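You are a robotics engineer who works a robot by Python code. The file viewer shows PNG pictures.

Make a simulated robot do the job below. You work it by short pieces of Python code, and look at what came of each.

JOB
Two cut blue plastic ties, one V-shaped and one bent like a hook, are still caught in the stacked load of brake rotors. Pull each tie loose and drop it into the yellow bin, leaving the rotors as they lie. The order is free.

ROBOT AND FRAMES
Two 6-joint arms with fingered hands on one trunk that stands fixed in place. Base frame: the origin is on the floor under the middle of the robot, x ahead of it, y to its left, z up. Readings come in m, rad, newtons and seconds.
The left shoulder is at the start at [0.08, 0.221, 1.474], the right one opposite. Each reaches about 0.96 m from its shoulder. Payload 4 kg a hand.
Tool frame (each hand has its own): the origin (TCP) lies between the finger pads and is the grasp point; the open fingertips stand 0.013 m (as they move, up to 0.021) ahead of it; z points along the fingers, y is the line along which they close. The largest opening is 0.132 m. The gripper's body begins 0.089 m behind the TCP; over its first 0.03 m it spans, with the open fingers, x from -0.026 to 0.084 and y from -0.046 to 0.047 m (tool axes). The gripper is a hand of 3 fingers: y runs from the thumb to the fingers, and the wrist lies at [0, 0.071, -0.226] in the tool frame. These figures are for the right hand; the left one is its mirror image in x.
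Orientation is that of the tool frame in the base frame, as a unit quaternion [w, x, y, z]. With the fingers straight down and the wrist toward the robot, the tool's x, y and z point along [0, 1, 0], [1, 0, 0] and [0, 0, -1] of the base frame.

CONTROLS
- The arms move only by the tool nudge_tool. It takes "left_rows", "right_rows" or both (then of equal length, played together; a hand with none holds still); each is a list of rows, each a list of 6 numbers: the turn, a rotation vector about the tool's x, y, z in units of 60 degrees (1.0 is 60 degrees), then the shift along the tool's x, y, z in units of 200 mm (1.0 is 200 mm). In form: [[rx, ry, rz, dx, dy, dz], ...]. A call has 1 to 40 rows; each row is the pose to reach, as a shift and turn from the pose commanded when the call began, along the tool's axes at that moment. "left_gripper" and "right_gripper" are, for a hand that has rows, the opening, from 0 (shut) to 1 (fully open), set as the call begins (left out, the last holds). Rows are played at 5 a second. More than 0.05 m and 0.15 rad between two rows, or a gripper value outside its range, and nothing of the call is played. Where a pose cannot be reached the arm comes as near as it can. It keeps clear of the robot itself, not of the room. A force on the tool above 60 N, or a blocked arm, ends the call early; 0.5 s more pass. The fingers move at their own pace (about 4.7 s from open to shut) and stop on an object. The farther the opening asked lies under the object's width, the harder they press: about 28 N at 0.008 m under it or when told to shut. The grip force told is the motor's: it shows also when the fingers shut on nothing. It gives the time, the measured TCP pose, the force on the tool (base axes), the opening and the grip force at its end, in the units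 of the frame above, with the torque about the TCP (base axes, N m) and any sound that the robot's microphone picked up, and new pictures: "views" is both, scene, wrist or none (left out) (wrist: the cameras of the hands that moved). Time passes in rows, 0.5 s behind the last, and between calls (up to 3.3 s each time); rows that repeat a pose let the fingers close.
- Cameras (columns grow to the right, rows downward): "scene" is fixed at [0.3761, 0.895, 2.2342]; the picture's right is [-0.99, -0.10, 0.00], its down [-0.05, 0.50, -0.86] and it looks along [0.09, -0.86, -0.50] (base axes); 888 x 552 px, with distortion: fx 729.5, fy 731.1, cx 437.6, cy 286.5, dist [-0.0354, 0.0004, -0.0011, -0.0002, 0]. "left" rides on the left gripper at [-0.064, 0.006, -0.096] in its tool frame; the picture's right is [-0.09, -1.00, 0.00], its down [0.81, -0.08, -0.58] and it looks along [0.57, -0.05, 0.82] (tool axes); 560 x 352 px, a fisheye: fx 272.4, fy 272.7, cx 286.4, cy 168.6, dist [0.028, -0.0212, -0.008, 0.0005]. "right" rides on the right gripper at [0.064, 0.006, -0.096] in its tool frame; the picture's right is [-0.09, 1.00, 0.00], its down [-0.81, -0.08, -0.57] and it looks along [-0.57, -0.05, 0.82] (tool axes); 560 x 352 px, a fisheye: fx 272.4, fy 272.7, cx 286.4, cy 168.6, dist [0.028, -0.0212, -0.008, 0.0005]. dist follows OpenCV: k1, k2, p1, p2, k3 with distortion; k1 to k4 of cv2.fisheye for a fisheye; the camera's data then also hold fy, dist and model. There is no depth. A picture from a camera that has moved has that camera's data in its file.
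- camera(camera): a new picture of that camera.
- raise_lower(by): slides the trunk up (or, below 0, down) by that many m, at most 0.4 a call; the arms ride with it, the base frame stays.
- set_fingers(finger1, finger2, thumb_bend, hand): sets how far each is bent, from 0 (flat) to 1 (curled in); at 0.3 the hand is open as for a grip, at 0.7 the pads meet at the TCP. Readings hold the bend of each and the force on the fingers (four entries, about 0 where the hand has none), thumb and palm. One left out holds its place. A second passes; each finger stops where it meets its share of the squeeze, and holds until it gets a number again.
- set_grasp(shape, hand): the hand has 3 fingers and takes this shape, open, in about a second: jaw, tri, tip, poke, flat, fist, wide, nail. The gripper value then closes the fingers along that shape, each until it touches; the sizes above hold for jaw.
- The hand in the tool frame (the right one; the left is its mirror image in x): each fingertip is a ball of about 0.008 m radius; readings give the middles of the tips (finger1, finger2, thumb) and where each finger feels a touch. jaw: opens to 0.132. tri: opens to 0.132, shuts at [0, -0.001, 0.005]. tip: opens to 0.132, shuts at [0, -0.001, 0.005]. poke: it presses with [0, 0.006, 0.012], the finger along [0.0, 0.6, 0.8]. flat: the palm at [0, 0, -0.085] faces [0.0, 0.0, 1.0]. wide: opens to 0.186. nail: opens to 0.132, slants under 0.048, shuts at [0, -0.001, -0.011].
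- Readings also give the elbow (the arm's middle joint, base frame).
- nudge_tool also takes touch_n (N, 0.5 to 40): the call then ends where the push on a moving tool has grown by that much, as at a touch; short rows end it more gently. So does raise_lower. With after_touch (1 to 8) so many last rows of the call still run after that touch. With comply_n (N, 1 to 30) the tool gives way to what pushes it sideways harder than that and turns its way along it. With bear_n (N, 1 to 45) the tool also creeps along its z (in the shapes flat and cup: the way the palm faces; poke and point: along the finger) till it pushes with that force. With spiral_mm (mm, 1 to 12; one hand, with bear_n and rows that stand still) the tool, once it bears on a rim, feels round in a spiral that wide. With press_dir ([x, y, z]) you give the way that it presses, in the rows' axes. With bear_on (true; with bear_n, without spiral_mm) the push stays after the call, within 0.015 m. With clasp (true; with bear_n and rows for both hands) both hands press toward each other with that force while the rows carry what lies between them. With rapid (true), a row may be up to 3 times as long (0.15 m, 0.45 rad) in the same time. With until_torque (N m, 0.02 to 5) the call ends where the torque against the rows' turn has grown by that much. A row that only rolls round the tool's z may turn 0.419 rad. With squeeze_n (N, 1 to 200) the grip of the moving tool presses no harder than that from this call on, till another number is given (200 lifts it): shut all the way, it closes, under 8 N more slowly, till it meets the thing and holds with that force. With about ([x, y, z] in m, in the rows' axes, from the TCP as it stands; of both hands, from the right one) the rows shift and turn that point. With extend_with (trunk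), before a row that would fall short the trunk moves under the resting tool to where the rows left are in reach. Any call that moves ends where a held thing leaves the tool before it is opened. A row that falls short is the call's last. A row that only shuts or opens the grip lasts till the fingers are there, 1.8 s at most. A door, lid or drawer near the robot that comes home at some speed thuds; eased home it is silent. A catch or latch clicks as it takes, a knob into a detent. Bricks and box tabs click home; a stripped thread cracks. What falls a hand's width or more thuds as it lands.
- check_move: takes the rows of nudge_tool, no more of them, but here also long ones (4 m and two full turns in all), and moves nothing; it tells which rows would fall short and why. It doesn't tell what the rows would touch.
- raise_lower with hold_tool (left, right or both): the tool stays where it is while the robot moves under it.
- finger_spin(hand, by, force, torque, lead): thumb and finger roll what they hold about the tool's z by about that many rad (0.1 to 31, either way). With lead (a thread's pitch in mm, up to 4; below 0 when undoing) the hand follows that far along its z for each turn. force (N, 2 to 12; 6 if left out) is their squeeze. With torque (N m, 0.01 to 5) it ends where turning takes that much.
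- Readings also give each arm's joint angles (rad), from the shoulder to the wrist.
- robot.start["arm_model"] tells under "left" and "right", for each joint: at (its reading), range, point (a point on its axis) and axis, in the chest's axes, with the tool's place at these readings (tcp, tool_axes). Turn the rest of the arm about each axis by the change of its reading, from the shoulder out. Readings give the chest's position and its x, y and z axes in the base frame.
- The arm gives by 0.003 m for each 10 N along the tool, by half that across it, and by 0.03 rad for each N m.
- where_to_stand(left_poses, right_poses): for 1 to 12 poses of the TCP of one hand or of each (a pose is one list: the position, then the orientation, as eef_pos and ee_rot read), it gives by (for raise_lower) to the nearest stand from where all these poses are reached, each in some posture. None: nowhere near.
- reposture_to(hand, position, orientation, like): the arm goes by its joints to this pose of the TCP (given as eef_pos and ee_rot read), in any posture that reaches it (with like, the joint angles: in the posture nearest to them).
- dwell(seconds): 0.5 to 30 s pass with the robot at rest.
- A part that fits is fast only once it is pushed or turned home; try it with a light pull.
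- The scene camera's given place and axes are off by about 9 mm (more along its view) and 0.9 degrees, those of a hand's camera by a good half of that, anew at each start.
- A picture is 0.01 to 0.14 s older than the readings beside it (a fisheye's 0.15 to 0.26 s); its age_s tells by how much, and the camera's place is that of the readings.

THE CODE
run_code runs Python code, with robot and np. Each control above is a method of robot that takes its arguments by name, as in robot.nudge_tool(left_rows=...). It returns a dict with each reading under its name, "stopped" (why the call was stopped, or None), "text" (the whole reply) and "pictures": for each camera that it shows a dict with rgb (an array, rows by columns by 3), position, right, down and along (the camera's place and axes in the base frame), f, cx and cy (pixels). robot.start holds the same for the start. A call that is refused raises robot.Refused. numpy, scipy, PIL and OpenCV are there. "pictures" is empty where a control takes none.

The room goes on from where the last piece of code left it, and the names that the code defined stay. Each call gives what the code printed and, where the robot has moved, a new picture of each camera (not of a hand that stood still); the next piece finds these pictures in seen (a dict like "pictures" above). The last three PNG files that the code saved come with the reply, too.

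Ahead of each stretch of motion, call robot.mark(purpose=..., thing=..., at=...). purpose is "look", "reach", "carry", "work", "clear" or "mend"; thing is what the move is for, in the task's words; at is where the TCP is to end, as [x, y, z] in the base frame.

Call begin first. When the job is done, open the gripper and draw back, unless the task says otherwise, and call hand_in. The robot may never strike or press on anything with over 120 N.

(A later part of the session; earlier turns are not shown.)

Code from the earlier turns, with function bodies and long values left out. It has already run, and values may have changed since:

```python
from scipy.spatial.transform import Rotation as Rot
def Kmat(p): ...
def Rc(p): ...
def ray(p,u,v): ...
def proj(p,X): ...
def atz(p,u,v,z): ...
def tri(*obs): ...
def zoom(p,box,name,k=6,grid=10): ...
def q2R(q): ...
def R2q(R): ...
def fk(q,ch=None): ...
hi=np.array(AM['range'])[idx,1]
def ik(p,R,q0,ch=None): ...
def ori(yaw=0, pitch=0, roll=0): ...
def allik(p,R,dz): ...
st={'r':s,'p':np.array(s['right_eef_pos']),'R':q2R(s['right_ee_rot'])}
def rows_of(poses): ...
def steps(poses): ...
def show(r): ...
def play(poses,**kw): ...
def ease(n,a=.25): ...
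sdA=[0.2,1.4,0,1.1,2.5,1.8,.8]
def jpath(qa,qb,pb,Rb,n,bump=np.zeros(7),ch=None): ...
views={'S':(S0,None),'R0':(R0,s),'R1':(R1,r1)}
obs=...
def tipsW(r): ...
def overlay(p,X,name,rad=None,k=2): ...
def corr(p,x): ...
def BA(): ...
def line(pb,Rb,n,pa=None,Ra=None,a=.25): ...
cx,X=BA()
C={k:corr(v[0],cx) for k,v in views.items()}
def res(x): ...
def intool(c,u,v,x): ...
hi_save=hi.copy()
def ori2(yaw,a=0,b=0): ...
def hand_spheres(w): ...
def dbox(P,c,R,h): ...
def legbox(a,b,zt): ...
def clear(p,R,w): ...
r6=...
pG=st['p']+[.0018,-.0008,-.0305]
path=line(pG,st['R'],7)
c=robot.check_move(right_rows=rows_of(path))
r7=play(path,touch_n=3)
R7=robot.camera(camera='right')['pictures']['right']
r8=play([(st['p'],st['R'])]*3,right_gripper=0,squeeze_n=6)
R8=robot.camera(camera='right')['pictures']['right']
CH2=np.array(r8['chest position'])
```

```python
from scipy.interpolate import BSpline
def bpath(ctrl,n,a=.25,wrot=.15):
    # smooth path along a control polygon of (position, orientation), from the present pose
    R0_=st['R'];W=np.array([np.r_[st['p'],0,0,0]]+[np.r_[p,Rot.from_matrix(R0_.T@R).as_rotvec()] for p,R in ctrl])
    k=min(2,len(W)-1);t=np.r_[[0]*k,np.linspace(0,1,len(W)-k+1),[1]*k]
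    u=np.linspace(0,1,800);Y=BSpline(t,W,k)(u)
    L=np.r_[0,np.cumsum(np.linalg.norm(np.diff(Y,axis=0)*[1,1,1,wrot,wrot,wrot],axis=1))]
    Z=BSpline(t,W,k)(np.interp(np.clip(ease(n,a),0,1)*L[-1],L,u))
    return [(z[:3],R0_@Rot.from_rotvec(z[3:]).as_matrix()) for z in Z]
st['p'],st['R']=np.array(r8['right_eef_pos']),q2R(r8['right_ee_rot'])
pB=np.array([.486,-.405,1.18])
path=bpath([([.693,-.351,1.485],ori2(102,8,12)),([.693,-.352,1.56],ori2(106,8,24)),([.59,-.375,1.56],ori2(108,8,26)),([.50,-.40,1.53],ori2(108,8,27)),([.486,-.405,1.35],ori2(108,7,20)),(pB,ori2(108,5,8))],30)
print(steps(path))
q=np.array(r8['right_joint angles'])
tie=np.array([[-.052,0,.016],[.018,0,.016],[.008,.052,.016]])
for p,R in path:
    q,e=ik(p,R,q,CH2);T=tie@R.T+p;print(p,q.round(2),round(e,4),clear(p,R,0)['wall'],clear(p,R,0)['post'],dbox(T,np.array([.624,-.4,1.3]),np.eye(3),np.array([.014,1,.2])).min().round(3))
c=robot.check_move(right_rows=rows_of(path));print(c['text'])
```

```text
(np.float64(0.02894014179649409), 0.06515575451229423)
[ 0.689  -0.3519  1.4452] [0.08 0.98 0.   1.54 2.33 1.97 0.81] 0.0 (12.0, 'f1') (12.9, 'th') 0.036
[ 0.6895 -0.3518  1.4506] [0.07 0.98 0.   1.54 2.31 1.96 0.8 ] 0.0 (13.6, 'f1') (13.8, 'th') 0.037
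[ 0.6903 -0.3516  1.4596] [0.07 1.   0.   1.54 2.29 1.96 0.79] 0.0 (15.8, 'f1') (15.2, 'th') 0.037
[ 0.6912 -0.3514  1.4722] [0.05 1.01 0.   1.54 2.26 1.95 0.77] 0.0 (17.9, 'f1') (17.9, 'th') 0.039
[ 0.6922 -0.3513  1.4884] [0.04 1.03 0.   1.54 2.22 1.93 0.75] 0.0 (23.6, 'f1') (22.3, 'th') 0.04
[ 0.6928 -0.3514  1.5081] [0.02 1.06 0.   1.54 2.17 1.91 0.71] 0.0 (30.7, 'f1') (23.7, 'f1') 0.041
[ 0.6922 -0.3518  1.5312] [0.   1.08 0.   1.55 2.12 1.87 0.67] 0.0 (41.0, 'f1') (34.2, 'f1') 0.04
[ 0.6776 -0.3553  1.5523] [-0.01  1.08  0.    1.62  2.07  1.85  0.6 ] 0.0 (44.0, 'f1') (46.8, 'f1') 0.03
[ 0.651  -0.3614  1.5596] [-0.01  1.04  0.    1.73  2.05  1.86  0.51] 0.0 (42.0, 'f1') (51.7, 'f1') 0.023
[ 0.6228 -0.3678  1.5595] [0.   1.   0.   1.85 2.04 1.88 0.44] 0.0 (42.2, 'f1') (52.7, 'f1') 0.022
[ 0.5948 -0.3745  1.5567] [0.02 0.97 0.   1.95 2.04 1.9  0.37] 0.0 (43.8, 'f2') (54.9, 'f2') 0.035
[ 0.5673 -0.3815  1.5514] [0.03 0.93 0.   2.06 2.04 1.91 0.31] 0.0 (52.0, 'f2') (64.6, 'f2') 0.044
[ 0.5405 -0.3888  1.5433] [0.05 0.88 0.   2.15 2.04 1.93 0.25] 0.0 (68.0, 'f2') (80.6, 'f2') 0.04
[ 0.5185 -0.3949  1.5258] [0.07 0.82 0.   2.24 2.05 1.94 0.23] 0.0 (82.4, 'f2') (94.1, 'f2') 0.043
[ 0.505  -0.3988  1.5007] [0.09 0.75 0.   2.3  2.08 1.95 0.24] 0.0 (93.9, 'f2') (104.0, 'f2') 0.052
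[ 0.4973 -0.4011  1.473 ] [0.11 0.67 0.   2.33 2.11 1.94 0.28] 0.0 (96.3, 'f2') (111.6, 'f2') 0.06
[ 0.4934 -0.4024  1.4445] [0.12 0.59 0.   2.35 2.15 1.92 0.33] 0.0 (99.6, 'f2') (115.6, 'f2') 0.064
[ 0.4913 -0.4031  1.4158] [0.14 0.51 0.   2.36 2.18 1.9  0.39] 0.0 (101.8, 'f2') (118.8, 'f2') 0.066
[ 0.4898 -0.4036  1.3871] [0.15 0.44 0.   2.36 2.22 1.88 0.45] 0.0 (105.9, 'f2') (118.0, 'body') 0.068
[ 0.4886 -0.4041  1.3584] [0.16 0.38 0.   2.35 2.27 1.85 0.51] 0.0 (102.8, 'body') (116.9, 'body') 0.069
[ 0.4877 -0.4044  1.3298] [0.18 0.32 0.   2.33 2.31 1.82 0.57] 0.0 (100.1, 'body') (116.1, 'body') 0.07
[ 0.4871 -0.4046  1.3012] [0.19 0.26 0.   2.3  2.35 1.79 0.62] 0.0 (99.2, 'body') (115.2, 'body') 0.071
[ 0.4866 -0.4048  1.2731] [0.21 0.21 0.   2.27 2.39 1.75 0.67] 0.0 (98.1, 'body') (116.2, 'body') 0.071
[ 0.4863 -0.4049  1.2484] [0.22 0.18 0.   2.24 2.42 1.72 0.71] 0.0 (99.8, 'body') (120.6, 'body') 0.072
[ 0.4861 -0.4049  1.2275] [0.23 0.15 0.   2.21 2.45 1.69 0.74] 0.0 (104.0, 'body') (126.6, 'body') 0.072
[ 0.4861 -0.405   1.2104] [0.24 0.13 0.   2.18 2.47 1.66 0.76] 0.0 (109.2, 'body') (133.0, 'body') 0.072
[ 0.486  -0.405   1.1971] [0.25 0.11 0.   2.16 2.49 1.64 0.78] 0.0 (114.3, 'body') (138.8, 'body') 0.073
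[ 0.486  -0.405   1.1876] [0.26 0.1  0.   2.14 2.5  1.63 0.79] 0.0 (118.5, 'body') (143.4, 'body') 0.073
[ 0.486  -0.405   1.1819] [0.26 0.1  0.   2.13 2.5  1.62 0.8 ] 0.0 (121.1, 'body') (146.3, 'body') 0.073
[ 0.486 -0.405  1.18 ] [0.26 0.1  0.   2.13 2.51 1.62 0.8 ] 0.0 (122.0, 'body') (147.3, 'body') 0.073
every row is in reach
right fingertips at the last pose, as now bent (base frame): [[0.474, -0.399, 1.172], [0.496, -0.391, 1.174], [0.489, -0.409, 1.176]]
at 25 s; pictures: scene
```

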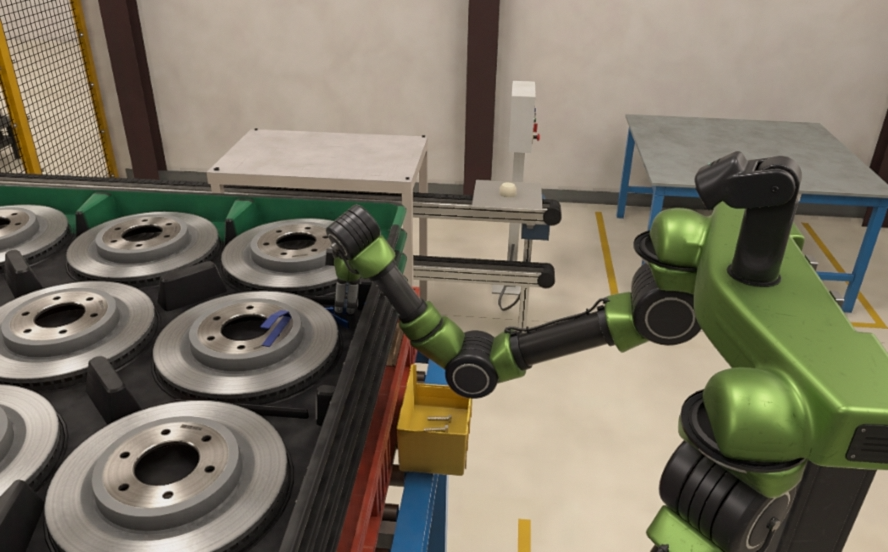

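```python
pB=np.array([.486,-.405,1.165])
path=bpath([([.693,-.351,1.485],ori2(102,8,12)),([.693,-.352,1.575],ori2(106,8,25)),([.59,-.375,1.575],ori2(108,8,27)),([.50,-.40,1.54],ori2(108,8,27)),([.486,-.405,1.35],ori2(108,7,20)),(pB,ori2(108,5,8))],32)
c=robot.check_move(right_rows=rows_of(path));print(c['text'],steps(path))
if 'every row is in reach' in c['text']:
    robot.mark(purpose='carry',thing='V-shaped blue tie',at=pB.tolist())
    r9=play(path)
```

```text
every row is in reach
right fingertips at the last pose, as now bent (base frame): [[0.474, -0.399, 1.156], [0.497, -0.391, 1.159], [0.489, -0.409, 1.161]] (np.float64(0.028803743125082087), 0.0640938904161877)
stopped: None
  t 32.0
  right_eef_pos [0.4872, -0.4015, 1.164]
  right_ee_rot [0.057, -0.15, 0.985, -0.063]
  right_ft_force [0.2, -0.7, -0.4]
  right_finger_gap 0.0
  right_grip_force 6.0
  right_finger forces [3.2, 2.8, 0.0, 0.0, 5.9, 0.0]
  right_fingertips [[0.0118, 0.0081, 0.0053], [-0.0123, 0.008, 0.0058], [-0.0002, -0.0064, 0.0051]]
  right_joint angles [0.253, 0.068, 0.0, 2.115, 2.501, 1.585, 0.838]
  right_elbow [0.1404, -0.2365, 1.2144]
  chest position [0.0033, 0.002, 1.5831]
  left_ft_force [1.0, -0.5, -0.3]
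  right_touch [[0.0106, 0.0018, 0.0051], [-0.0111, 0.0028, 0.0054], [-0.0004, -0.0005, 0.0051]]
  right joints allow a turn about the tool's z of [0.698, -0.524]
  err [ 0.0012  0.0035 -0.001 ] [-0.0006 -0.0068 -0.0055]
at 32 s; pictures: scene, right
```

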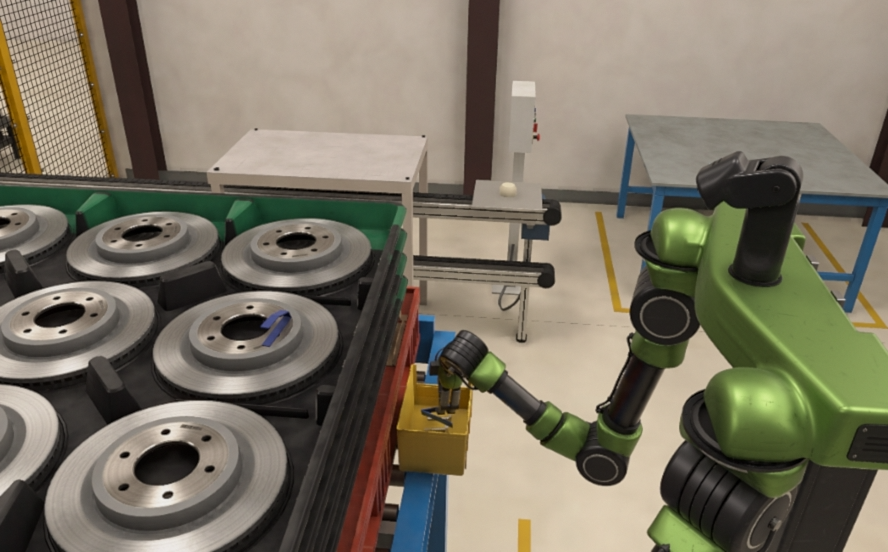

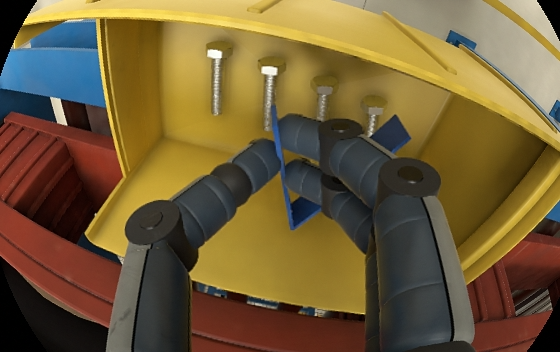

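```python
R9=seen['right'];S9=seen['scene'];views['R9']=(R9,r9);C['R9']=corr(R9,cx)
b1=tri((C['S'],450,418.3),(C['R9'],218,52));b2=tri((C['S'],428,418),(C['R9'],216,114));print(b1,b2)
zb=(b1[0][2]+b2[0][2])/2
for h,t in (((218,52),(216,114)),((271,68),(267,130)),((324,87),(320,122)),((374,105),(369,137))): print(atz(C['R9'],*h,zb),atz(C['R9'],*t,zb))
print('rim corner',tri((C['S'],413.5,365),(C['R9'],86,234)))
print('rim near',[atz(C['R9'],*q,1.19) for q in [(490,3),(555,50)]],'far',[atz(C['R9'],*q,1.19) for q in [(200,282),(350,310),(480,285)]])
zoom(S9,(380,320,520,480),'a.png',7)
```

```text
(array([ 0.4739, -0.4564,  1.0786]), [0.0021, 0.0021]) (array([ 0.5263, -0.455 ,  1.0759]), [0.0018, 0.0018])
[ 0.4766 -0.4578  1.0772] [ 0.5273 -0.4557  1.0772]
[ 0.4804 -0.4196  1.0772] [ 0.5312 -0.4138  1.0772]
[ 0.4847 -0.3815  1.0772] [ 0.5127 -0.3766  1.0772]
[ 0.4872 -0.3436  1.0772] [ 0.514  -0.3369  1.0772]
rim corner (array([ 0.5671, -0.5145,  1.1863]), [0.0016, 0.0016])
rim near [array([ 0.4015, -0.3632,  1.19  ]), array([ 0.4001, -0.3361,  1.19  ])] far [array([ 0.5714, -0.4294,  1.19  ]), array([ 0.5674, -0.335 ,  1.19  ]), array([ 0.5177, -0.2696,  1.19  ])]
at 32 s; pictures: a.png
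```

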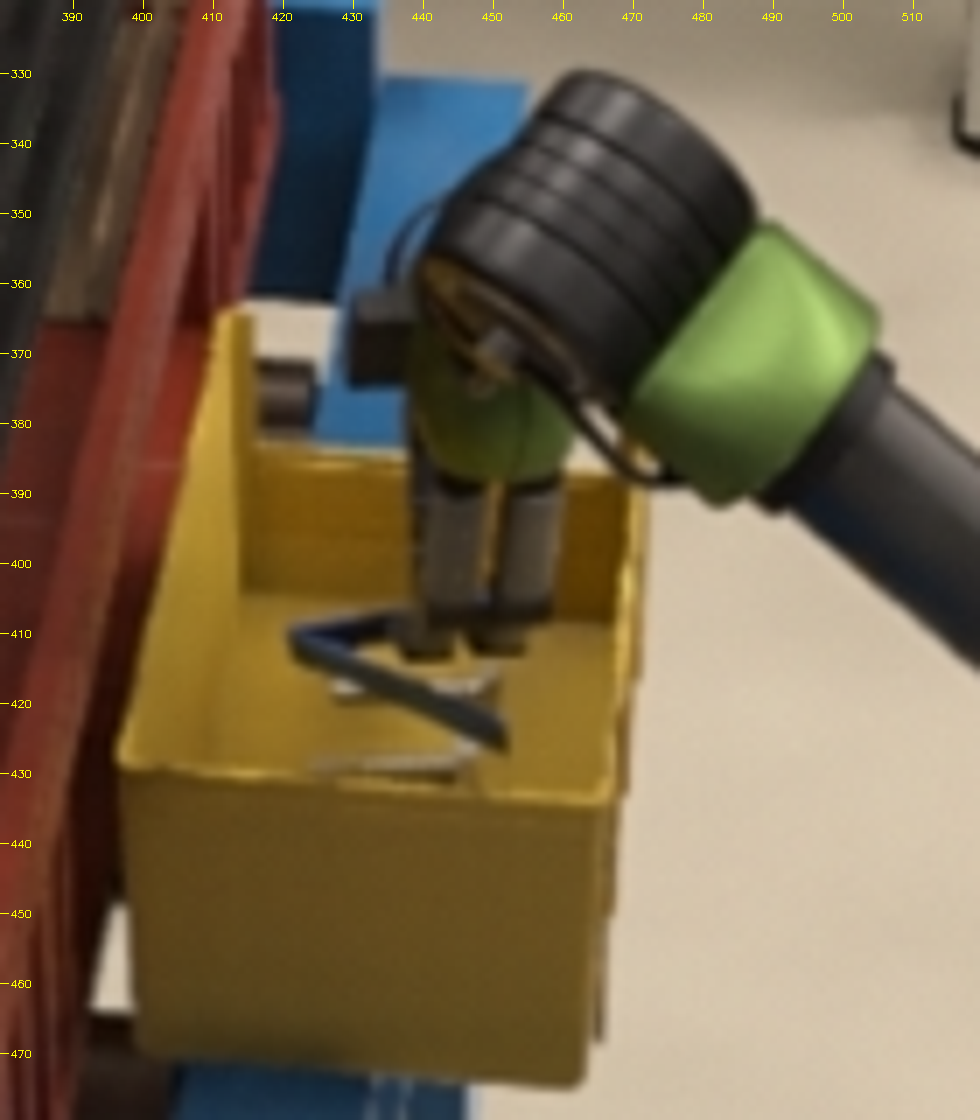

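```python
pB=st['p']+[.005,0,-.028]
path=line(pB,st['R'],4)
c=robot.check_move(right_rows=rows_of(path));print(c['text'])
if 'every row is in reach' in c['text']:
    robot.mark(purpose='carry',thing='V-shaped blue tie',at=pB.tolist())
    play(path)
robot.mark(purpose='clear',thing='V-shaped blue tie',at=st['p'].tolist())
r10=play([(st['p'],st['R'])],right_gripper=0.021/.132)
```

```text
every row is in reach
right fingertips at the last pose, as now bent (base frame): [[0.479, -0.398, 1.129], [0.502, -0.391, 1.13], [0.495, -0.409, 1.132]]
stopped: None
  t 33.3
  right_eef_pos [0.4914, -0.4016, 1.1367]
  right_ee_rot [0.056, -0.15, 0.985, -0.063]
  right_ft_force [0.7, 0.6, -0.2]
  right_finger_gap 0.0
  right_grip_force 6.0
  right_finger forces [3.1, 2.8, 0.0, 0.0, 6.0, 0.0]
  right_fingertips [[0.0118, 0.0081, 0.0053], [-0.0123, 0.008, 0.0058], [-0.0002, -0.0064, 0.0051]]
  right_joint angles [0.248, 0.045, 0.0, 2.051, 2.498, 1.518, 0.894]
  right_elbow [0.1314, -0.2336, 1.2102]
  chest position [0.0033, 0.0021, 1.5831]
  left_ft_force [0.1, -1.0, -0.8]
  right_touch [[0.0112, 0.0019, 0.005], [-0.0117, 0.0018, 0.0046], [-0.0001, -0.0001, 0.0052]]
  right joints allow a turn about the tool's z of [0.698, -0.524]
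  err [ 0.0004  0.0034 -0.0003] [-0.0009 -0.0048 -0.0056]
stopped: None
  t 34.7
  right_eef_pos [0.4917, -0.4017, 1.1365]
  right_ee_rot [0.057, -0.15, 0.985, -0.063]
  right_ft_force [0.1, -0.1, 0.1]
  right_finger_gap 0.0188
  right_grip_force 0.0
  right_finger forces [0.0, 0.0, 0.0, 0.0, 0.0, 0.0]
  right_fingertips [[0.0122, 0.0178, 0.0049], [-0.012, 0.0191, 0.0061], [-0.0005, -0.0195, 0.0055]]
  right_joint angles [0.248, 0.045, 0.0, 2.051, 2.498, 1.518, 0.894]
  right_elbow [0.1314, -0.2336, 1.2102]
  chest position [0.0033, 0.0021, 1.5831]
  left_ft_force [0.3, 0.4, -0.5]
  left_mean force [0.41, -0.12, -0.21]
  right_mean force [0.0, -0.06, -0.02]
  right joints allow a turn about the tool's z of [0.698, -0.524]
  err [ 0.0007  0.0033 -0.0005] [-0.0006 -0.0068 -0.0055]
at 35 s; pictures: scene, right
```

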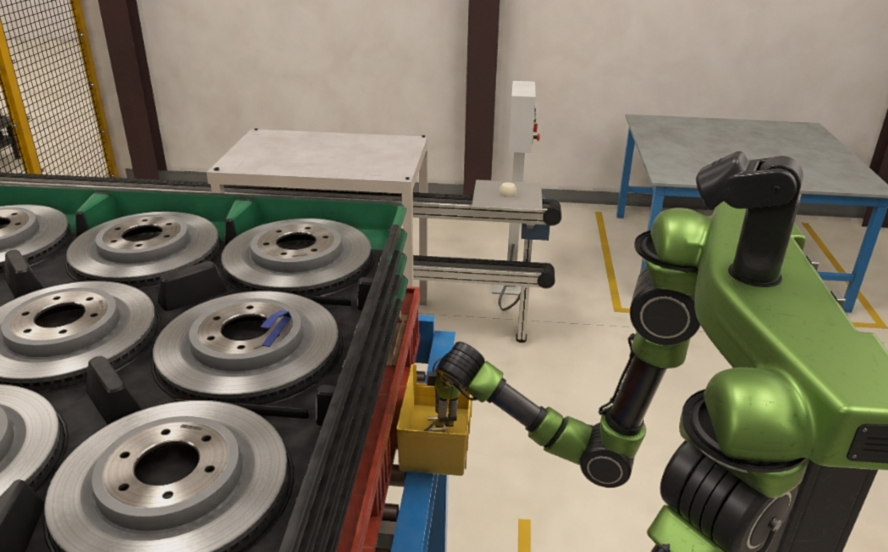

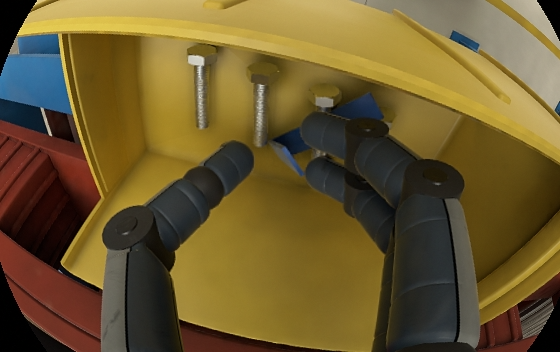

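```python
R10=robot.camera(camera='right')['pictures']['right'];zoom(R10,(140,20,460,220),'a.png',4,20)
C['R7']=corr(R7,cx)
for z in (1.49,1.5,1.51): print('rim inner',z,atz(C['R4'],470,180,z)[0],atz(C['R6'],290,58,z)[0],atz(C['R7'],280,117,z)[0],'outer',atz(C['R4'],495,180,z)[0],atz(C['R2'],432,100,z)[0])
def oriH(pitch,yaw=-6.5,slope=5.2):
    return Rot.from_euler('z',yaw,degrees=True).as_matrix()@Rot.from_euler('x',slope,degrees=True).as_matrix()@ori(180,pitch)
wv=X['Hup_end_f']-X['Hup_end_n'];H2=X['Hbend2_n']+wv/2;HE=X['Hup_end_n']+wv/2
gs=H2+.36*(HE-H2);print('strap point',gs,HE-H2,wv)
def armclear(p,R,q):
    pts=fk(q,CH2)[2]
    sph=[(p+R@[0,0,-.125],.05),(pts[6],.042),(pts[5],.058),((pts[4]+pts[5])/2,.04),(pts[4],.05),(pts[3],.065),(p+R@[.066,.006,-.108],.025),(p+R@[0,.044,-.047],.025),(p+R@[0,-.047,-.047],.015),(p,.03)]
    P=np.array([a for a,b in sph]);r=np.array([b for a,b in sph])
    d=dbox(P,np.array([.624,-.2,1.3]),np.eye(3),np.array([.014,.6,.2]))-r
    return round(d.min(),3),int(d.argmin())
for pitch in (55,60,65,70):
    R=oriH(pitch)
    for back in (0.005,.05):
        p=gs-back*R[:,2];q,e=ik(p,R,[0,.5,0,1.8,2.6,.7,-.3],CH2);print(pitch,back,p,q.round(2),round(e,4),armclear(p,R,q))
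for yaw in (120,130,140,150):
    for o in ((yaw,0,8),(yaw,-8,10),(yaw,-10,20)):
        q,e=ik(np.array([.5,-.4,1.15]),ori2(*o),sdA,CH2);print(o,q.round(2),round(e,4))
```

```text
rim inner 1.49 0.6274319189546416 0.6330692425920684 0.6347289419002977 outer 0.6122322818255701 0.6153786207841255
rim inner 1.5 0.6344145565022927 0.6292593816381433 0.6281814825124054 outer 0.6206657610175271 0.6211719857923587
rim inner 1.51 0.6413971940499439 0.6254495206842182 0.6216340231245131 outer 0.6290992402094842 0.6269653508005919
strap point [ 0.781  -0.1794  1.5139] [0.0048 0.0448 0.0042] [ 0.0159 -0.0017  0.0007]
55 0.005 [ 0.7769 -0.1792  1.5167] [-0.13  0.68  0.    1.92  2.84  0.96  0.25] 0.0 (np.float64(0.045), 0)
55 0.05 [ 0.74   -0.1774  1.5424] [-0.14  0.68  0.    2.04  2.85  1.08  0.21] 0.0 (np.float64(0.026), 7)
60 0.005 [ 0.7767 -0.1792  1.5163] [-0.13  0.63  0.    1.93  2.79  0.84  0.28] 0.0 (np.float64(0.034), 0)
60 0.05 [ 0.7377 -0.1768  1.5388] [-0.15  0.62  0.    2.07  2.81  0.96  0.24] 0.0 (np.float64(0.02), 7)
65 0.005 [ 0.7765 -0.1791  1.516 ] [-0.14  0.58  0.    1.94  2.73  0.72  0.34] 0.0 (np.float64(0.023), 1)
65 0.05 [ 0.7358 -0.1762  1.5349] [-0.16  0.55  0.    2.09  2.75  0.84  0.28] 0.0 (np.float64(0.015), 7)
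70 0.005 [ 0.7763 -0.1791  1.5156] [-0.14  0.54  0.    1.94  2.65  0.6   0.41] 0.0 (np.float64(0.008), 1)
70 0.05 [ 0.7342 -0.1757  1.5309] [-0.16  0.49  0.    2.09  2.68  0.7   0.35] 0.0 (np.float64(0.013), 7)
(120, 0, 8) [0.25 0.09 0.   2.05 2.58 1.49 0.66] 0.0
(120, -8, 10) [0.18 0.12 0.   1.98 2.44 1.53 0.62] 0.0
(120, -10, 20) [0.11 0.05 0.   2.   2.28 1.41 0.69] 0.0
(130, 0, 8) [0.28 0.06 0.   2.08 2.71 1.41 0.5 ] 0.0
(130, -8, 10) [0.21 0.08 0.   2.04 2.56 1.43 0.47] 0.0
(130, -10, 20) [ 0.14 -0.01  0.    2.06  2.4   1.28  0.55] 0.0
(140, 0, 8) [0.33 0.04 0.   2.1  2.86 1.35 0.32] 0.0
(140, -8, 10) [0.24 0.04 0.   2.08 2.7  1.35 0.31] 0.0
(140, -10, 20) [ 0.19 -0.06  0.    2.12  2.57  1.16  0.38] 0.0
(150, 0, 8) [0.28 0.02 0.   2.11 2.86 1.31 0.22] 0.03
(150, -8, 10) [0.29 0.02 0.   2.11 2.86 1.29 0.13] 0.0
(150, -10, 20) [ 0.25 -0.1   0.    2.16  2.77  1.07  0.17] 0.0
at 35 s; pictures: a.png
```

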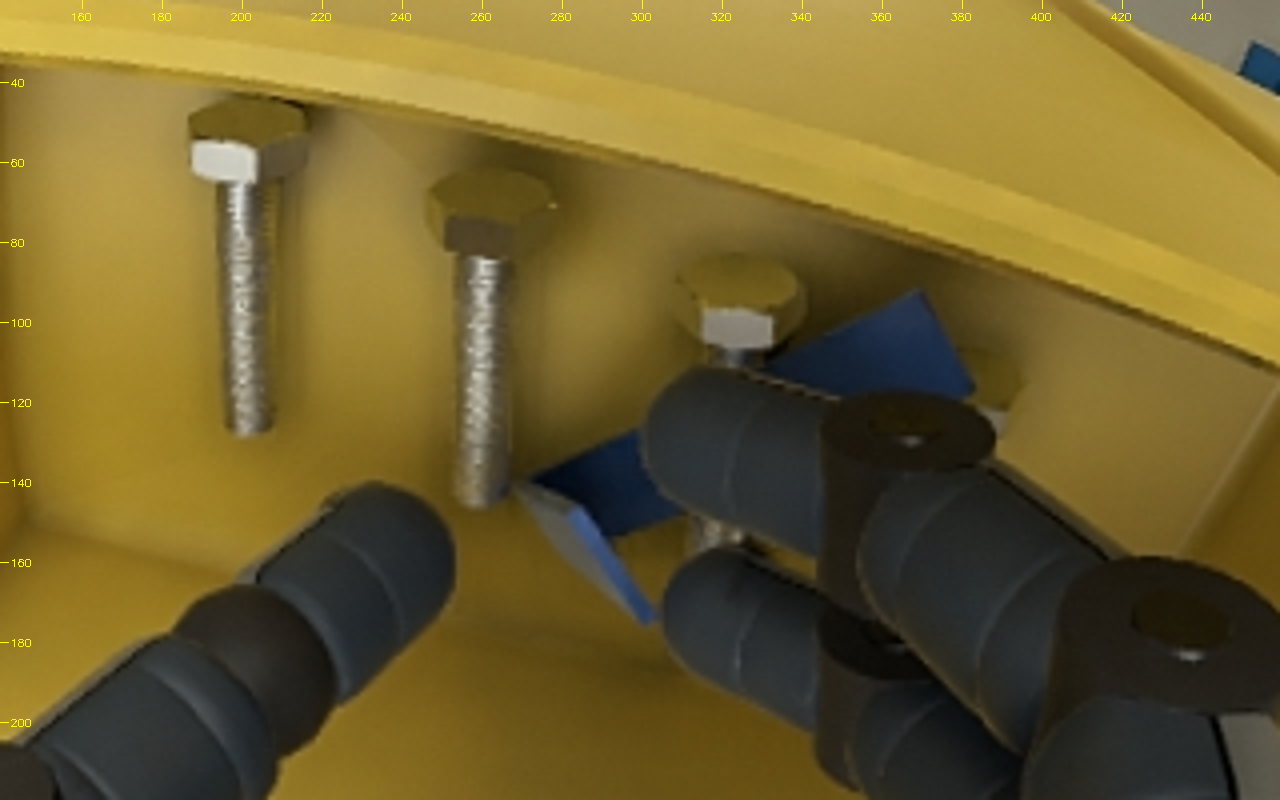

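```python
st['p'],st['R']=np.array(r10['right_eef_pos']),q2R(r10['right_ee_rot'])
RH=oriH(62);preH=gs-.05*RH[:,2]
path=bpath([([.492,-.40,1.30],ori2(108,6,18)),([.52,-.37,1.575],ori2(115,8,32)),([.66,-.25,1.59],ori2(150,3,50)),(preH,RH)],32,a=.2)
q=np.array(r10['right_joint angles'])
for p,R in path:
    q,e=ik(p,R,q,CH2);print(p,q.round(2),round(e,4),armclear(p,R,q))
c=robot.check_move(right_rows=rows_of(path));print(c['text'],steps(path))
```

```text
[ 0.4917 -0.4017  1.1388] [0.25 0.05 0.   2.05 2.5  1.52 0.89] 0.0 (np.float64(0.085), 0)
[ 0.4917 -0.4016  1.1456] [0.24 0.06 0.   2.06 2.49 1.53 0.88] 0.0 (np.float64(0.085), 0)
[ 0.4918 -0.4014  1.157 ] [0.24 0.07 0.   2.08 2.48 1.55 0.87] 0.0 (np.float64(0.086), 0)
[ 0.4919 -0.4012  1.1729] [0.23 0.08 0.   2.11 2.46 1.58 0.85] 0.0 (np.float64(0.086), 0)
[ 0.4922 -0.4007  1.1933] [0.22 0.1  0.   2.15 2.44 1.61 0.82] 0.0 (np.float64(0.087), 0)
[ 0.4927 -0.4     1.2184] [0.2  0.13 0.   2.19 2.41 1.65 0.78] 0.0 (np.float64(0.087), 9)
[ 0.4936 -0.3989  1.2471] [0.19 0.17 0.   2.23 2.38 1.69 0.73] 0.0 (np.float64(0.086), 9)
[ 0.4947 -0.3976  1.2762] [0.17 0.22 0.   2.26 2.35 1.73 0.68] 0.0 (np.float64(0.085), 9)
[ 0.496  -0.396   1.3053] [0.15 0.27 0.   2.29 2.31 1.77 0.63] 0.0 (np.float64(0.084), 9)
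[ 0.4976 -0.3941  1.3343] [0.14 0.32 0.   2.32 2.28 1.8  0.57] 0.0 (np.float64(0.082), 9)
[ 0.4996 -0.392   1.3633] [0.12 0.39 0.   2.33 2.24 1.83 0.51] 0.0 (np.float64(0.08), 9)
[ 0.5018 -0.3895  1.3923] [0.1  0.45 0.   2.34 2.21 1.86 0.45] 0.0 (np.float64(0.078), 9)
[ 0.5044 -0.3867  1.4212] [0.08 0.52 0.   2.35 2.17 1.87 0.39] 0.0 (np.float64(0.076), 9)
[ 0.5074 -0.3835  1.4501] [0.06 0.59 0.   2.35 2.14 1.89 0.33] 0.0 (np.float64(0.073), 9)
[ 0.512  -0.379   1.4784] [0.04 0.66 0.   2.34 2.12 1.89 0.27] 0.0 (np.float64(0.068), 9)
[ 0.5186 -0.3727  1.5056] [0.02 0.73 0.   2.32 2.1  1.89 0.23] 0.0 (np.float64(0.062), 9)
[ 0.528  -0.3641  1.531 ] [-0.01  0.79  0.    2.3   2.09  1.87  0.19] 0.0 (np.float64(0.058), 9)
[ 0.5407 -0.3528  1.5528] [-0.04  0.83  0.    2.28  2.1   1.84  0.17] 0.0 (np.float64(0.057), 9)
[ 0.5566 -0.3388  1.5693] [-0.08  0.86  0.    2.26  2.13  1.79  0.16] 0.0 (np.float64(0.057), 9)
[ 0.575  -0.3229  1.5792] [-0.11  0.86  0.    2.25  2.17  1.74  0.16] 0.0 (np.float64(0.057), 9)
[ 0.5944 -0.3062  1.5829] [-0.14  0.85  0.    2.23  2.22  1.67  0.17] 0.0 (np.float64(0.054), 9)
[ 0.6139 -0.2893  1.5833] [-0.16  0.83  0.    2.22  2.28  1.6   0.18] 0.0 (np.float64(0.053), 9)
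[ 0.6332 -0.2723  1.5815] [-0.17  0.8   0.    2.2   2.35  1.53  0.2 ] 0.0 (np.float64(0.051), 9)
[ 0.6522 -0.2553  1.5776] [-0.18  0.77  0.    2.19  2.42  1.45  0.22] 0.0 (np.float64(0.049), 9)
[ 0.6707 -0.2385  1.572 ] [-0.18  0.73  0.    2.18  2.49  1.35  0.23] 0.0 (np.float64(0.041), 7)
[ 0.6885 -0.2221  1.5648] [-0.18  0.7   0.    2.16  2.56  1.25  0.25] 0.0 (np.float64(0.031), 7)
[ 0.7037 -0.2079  1.5574] [-0.17  0.66  0.    2.14  2.63  1.16  0.26] 0.0 (np.float64(0.022), 7)
[ 0.7159 -0.1965  1.5506] [-0.17  0.63  0.    2.12  2.68  1.07  0.26] 0.0 (np.float64(0.016), 7)
[ 0.7252 -0.1877  1.545 ] [-0.16  0.61  0.    2.11  2.73  1.    0.26] 0.0 (np.float64(0.015), 7)
[ 0.7317 -0.1815  1.5407] [-0.16  0.6   0.    2.09  2.76  0.95  0.26] 0.0 (np.float64(0.016), 7)
[ 0.7356 -0.1778  1.5381] [-0.15  0.59  0.    2.08  2.78  0.92  0.26] 0.0 (np.float64(0.017), 7)
[ 0.7369 -0.1766  1.5372] [-0.15  0.59  0.    2.08  2.79  0.91  0.26] 0.0 (np.float64(0.018), 7)
every row is in reach
right fingertips at the last pose, as now bent (base frame): [[0.732, -0.188, 1.518], [0.735, -0.164, 1.519], [0.75, -0.181, 1.553]] (np.float64(0.029170837870823293), 0.09566471414239859)
at 35 s; pictures: scene
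```

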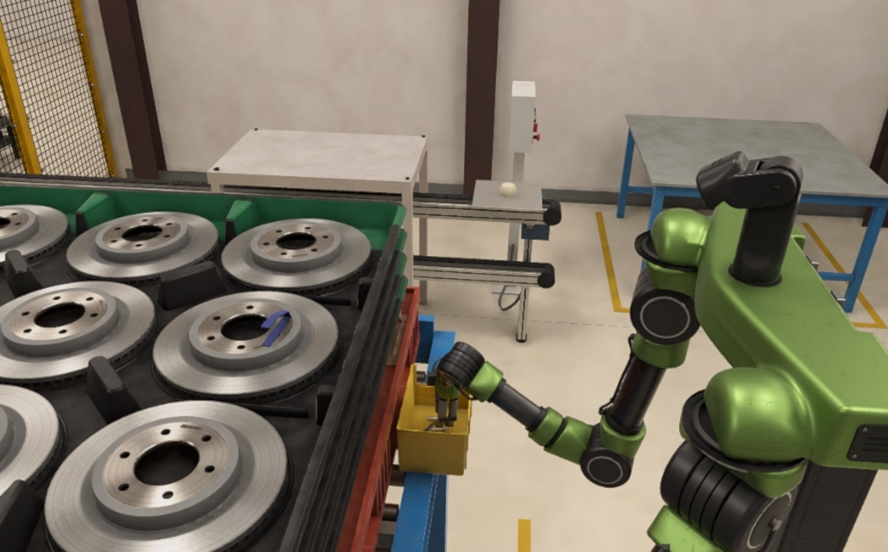

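```python
robot.mark(purpose='reach',thing='hook-shaped blue tie',at=preH.tolist())
r11=play(path)
R11=robot.camera(camera='right')['pictures']['right'];zoom(R11,(170,0,430,230),'a.png',5)
for k in list(X)[5:12]: print(k,proj(corr(R11,cx),X[k]))
```

```text
stopped: None
  t 41.5
  right_eef_pos [0.7371, -0.1779, 1.5374]
  right_ee_rot [0.372, -0.552, 0.655, -0.357]
  right_ft_force [0.2, -0.3, -0.4]
  right_finger_gap 0.0189
  right_grip_force 0.0
  right_finger forces [0.1, 0.0, 0.1, 0.1, 0.1, 0.0]
  right_fingertips [[0.0122, 0.0178, 0.0049], [-0.012, 0.0191, 0.0061], [-0.0005, -0.0195, 0.0055]]
  right_joint angles [-0.15, 0.59, 0.0, 2.093, 2.791, 0.925, 0.253]
  right_elbow [0.3156, -0.1858, 1.2918]
  chest position [0.0048, 0.0011, 1.5839]
  left_ft_force [-0.5, -0.3, 0.4]
  right joints allow a turn about the tool's z of [1.92, 0.0]
  err [ 0.0002 -0.0013  0.0002] [ 0.0027  0.0005 -0.0007]
Hlo_end_n [[339.6197 148.3774]]
Hlo_end_f [[325.7841 138.2049]]
Hbend0_n [[323.3502  -8.5415]]
Hbend1_n [[294.4141  15.0052]]
Hbend2_n [[284.7889  94.3527]]
Hup_end_n [[292.1029 164.146 ]]
Hup_end_f [[279.4782 153.6388]]
at 42 s; pictures: scene, right, a.png
```

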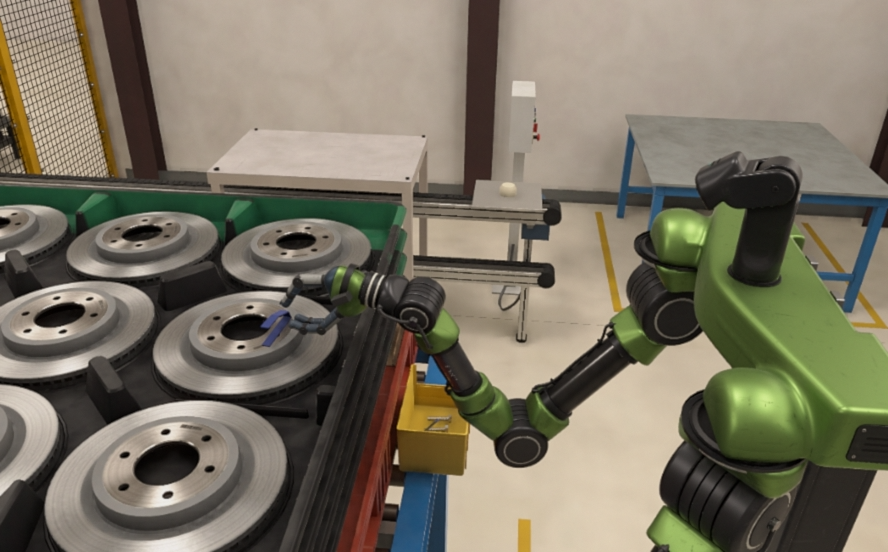

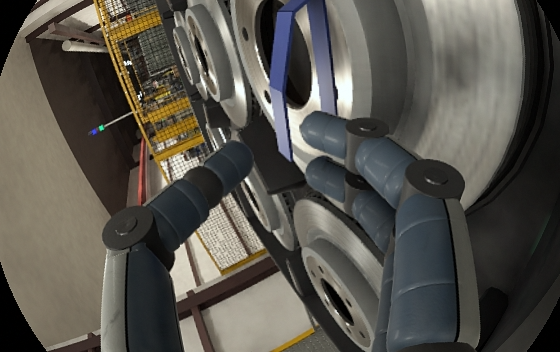

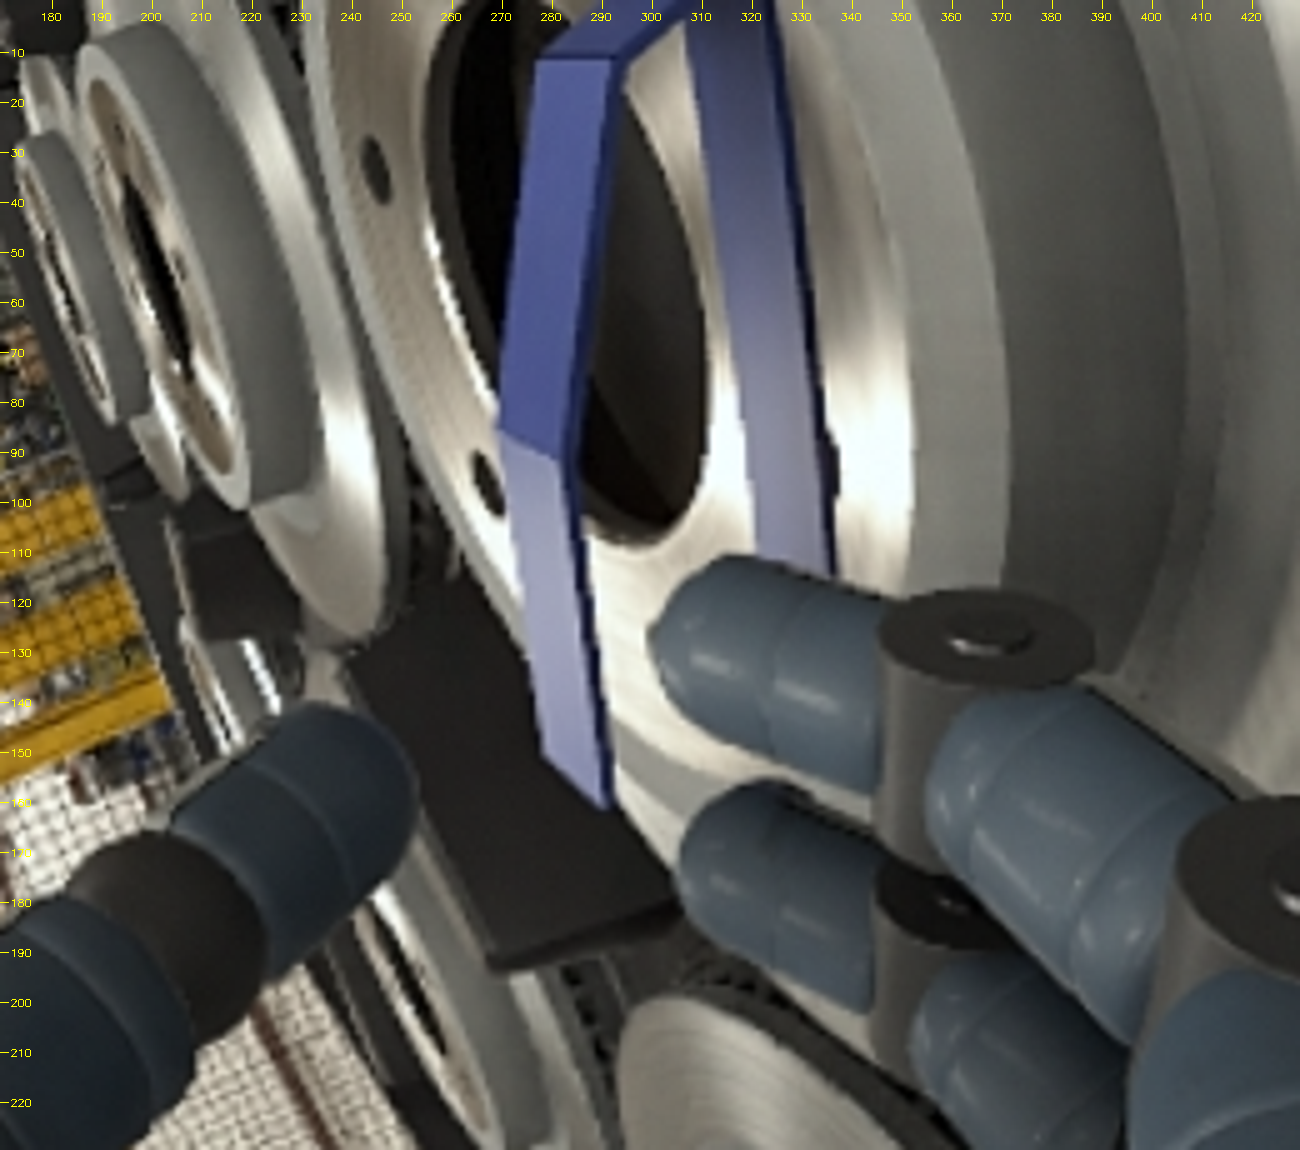

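```python
views['R11']=(R11,r11)
for k,uv in dict(Hbend1_n=(293.5,11.5),Hbend2_n=(283,91.5),Hup_end_n=(291,161.5),Hup_end_f=(278.5,150.5)).items(): obs[k].append(('R11',*uv))
cx,X=BA()
pm,Rm=np.array(r11['right_eef_pos']),q2R(r11['right_ee_rot'])
for k in list(X)[5:12]: print(k,X[k],Rm.T@(X[k]-pm),proj(corr(R11,cx),X[k]))
print('cam in tool',Rm.T@(R11['position']-pm))
wv=X['Hup_end_f']-X['Hup_end_n'];H2=X['Hbend2_n']+wv/2;HE=X['Hup_end_n']+wv/2
gs=H2+.38*(HE-H2)-[0,0,.0005];print(gs,wv,Rm.T@(gs-pm))
gH=gs-Rm@[0,-.0005,.0045]
H=hand_spheres(.02);Pw=np.array([h[1] for h in H])@Rm.T+gH
print('lowest',min((round(p[2]-h[2],4),h[0],p.round(3).tolist()) for p,h in zip(Pw,H)))
st['p'],st['R']=pm,Rm
path=line(gH,Rm,7);c=robot.check_move(right_rows=rows_of(path));print(c['text'])
```

```text
cam [ 0.0007 -0.0053  0.0054  0.0053 -0.0043  0.0078  0.0037 -0.0005  0.0006
  0.0021 -0.0024 -0.0043] rms 0.48030697449094467 1.727724897848816
Hlo_end_n [ 0.7774 -0.1459  1.4798] [-0.0309  0.0365  0.0606] [[339.1373 146.4102]]
Hlo_end_f [ 0.793  -0.1485  1.48  ] [-0.0301  0.0288  0.0745] [[325.2377 136.2975]]
Hbend0_n [ 0.765  -0.245   1.4797] [0.0686 0.0289 0.0555] [[322.1876 -11.2274]]
Hbend1_n [ 0.7662 -0.2357  1.4989] [0.0575 0.0128 0.047 ] [[293.3824  11.6762]]
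Hbend2_n [ 0.772  -0.196   1.5123] [0.0163 0.0037 0.0435] [[283.2125  91.58  ]]
Hup_end_n [ 0.777  -0.1515  1.5162] [-0.0287  0.004   0.0436] [[291.1133 161.6493]]
Hup_end_f [ 0.793  -0.1534  1.5167] [-0.0286 -0.004   0.0576] [[278.5724 150.8054]]
cam in tool [ 0.0641  0.0055 -0.0959]
[ 0.7819 -0.1801  1.5135] [ 0.0159 -0.0019  0.0005] [-0.0007  0.0002  0.0508]
lowest (np.float64(1.4836), 'f1', [0.747, -0.186, 1.494])
every row is in reach
right fingertips at the last pose, as now bent (base frame): [[0.772, -0.189, 1.496], [0.775, -0.165, 1.497], [0.791, -0.183, 1.531]]
at 42 s; pictures: scene
```

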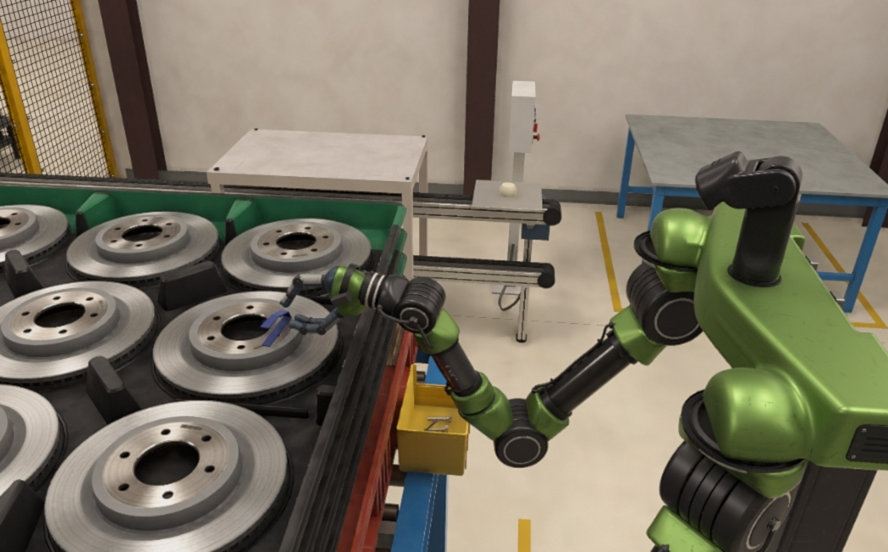

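```python
gH=gH-Rm@[0,.0012,0]
path=line(gH,Rm,8)
robot.mark(purpose='reach',thing='hook-shaped blue tie',at=gH.tolist())
r12=play(path,touch_n=3)
R12=robot.camera(camera='right')['pictures']['right'];zoom(R12,(170,0,430,230),'a.png',5)
zoom(robot.camera(camera='scene')['pictures']['scene'],(230,260,430,380),'b.png',6)
for k in list(X)[5:12]: print(k,proj(corr(R12,cx),X[k]))
```

```text
stopped: None
  t 44.7
  right_eef_pos [0.7782, -0.1793, 1.5163]
  right_ee_rot [0.372, -0.552, 0.655, -0.357]
  right_ft_force [-0.2, 0.2, 0.1]
  right_finger_gap 0.0189
  right_grip_force 0.1
  right_finger forces [0.1, 0.0, 0.1, 0.0, 0.1, 0.0]
  right_fingertips [[0.0122, 0.0178, 0.0049], [-0.012, 0.0191, 0.0061], [-0.0005, -0.0195, 0.0055]]
  right_joint angles [-0.133, 0.609, 0.0, 1.946, 2.773, 0.803, 0.302]
  right_elbow [0.3237, -0.1854, 1.2973]
  chest position [0.0049, 0.0012, 1.5839]
  left_ft_force [-0.3, 0.1, -0.4]
  right joints allow a turn about the tool's z of [2.094, 0.0]
  err [-0.      0.0006  0.0001] [0. 0. 0.]
Hlo_end_n [[350.8205 188.2841]]
Hlo_end_f [[332.7299 172.6137]]
Hbend0_n [[334.3796 -22.7081]]
Hbend1_n [[292.1732   9.9842]]
Hbend2_n [[277.6545 126.6227]]
Hup_end_n [[289.1532 213.3193]]
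Hup_end_f [[273.1594 195.1358]]
at 45 s; pictures: scene, right, a.png, b.png
```

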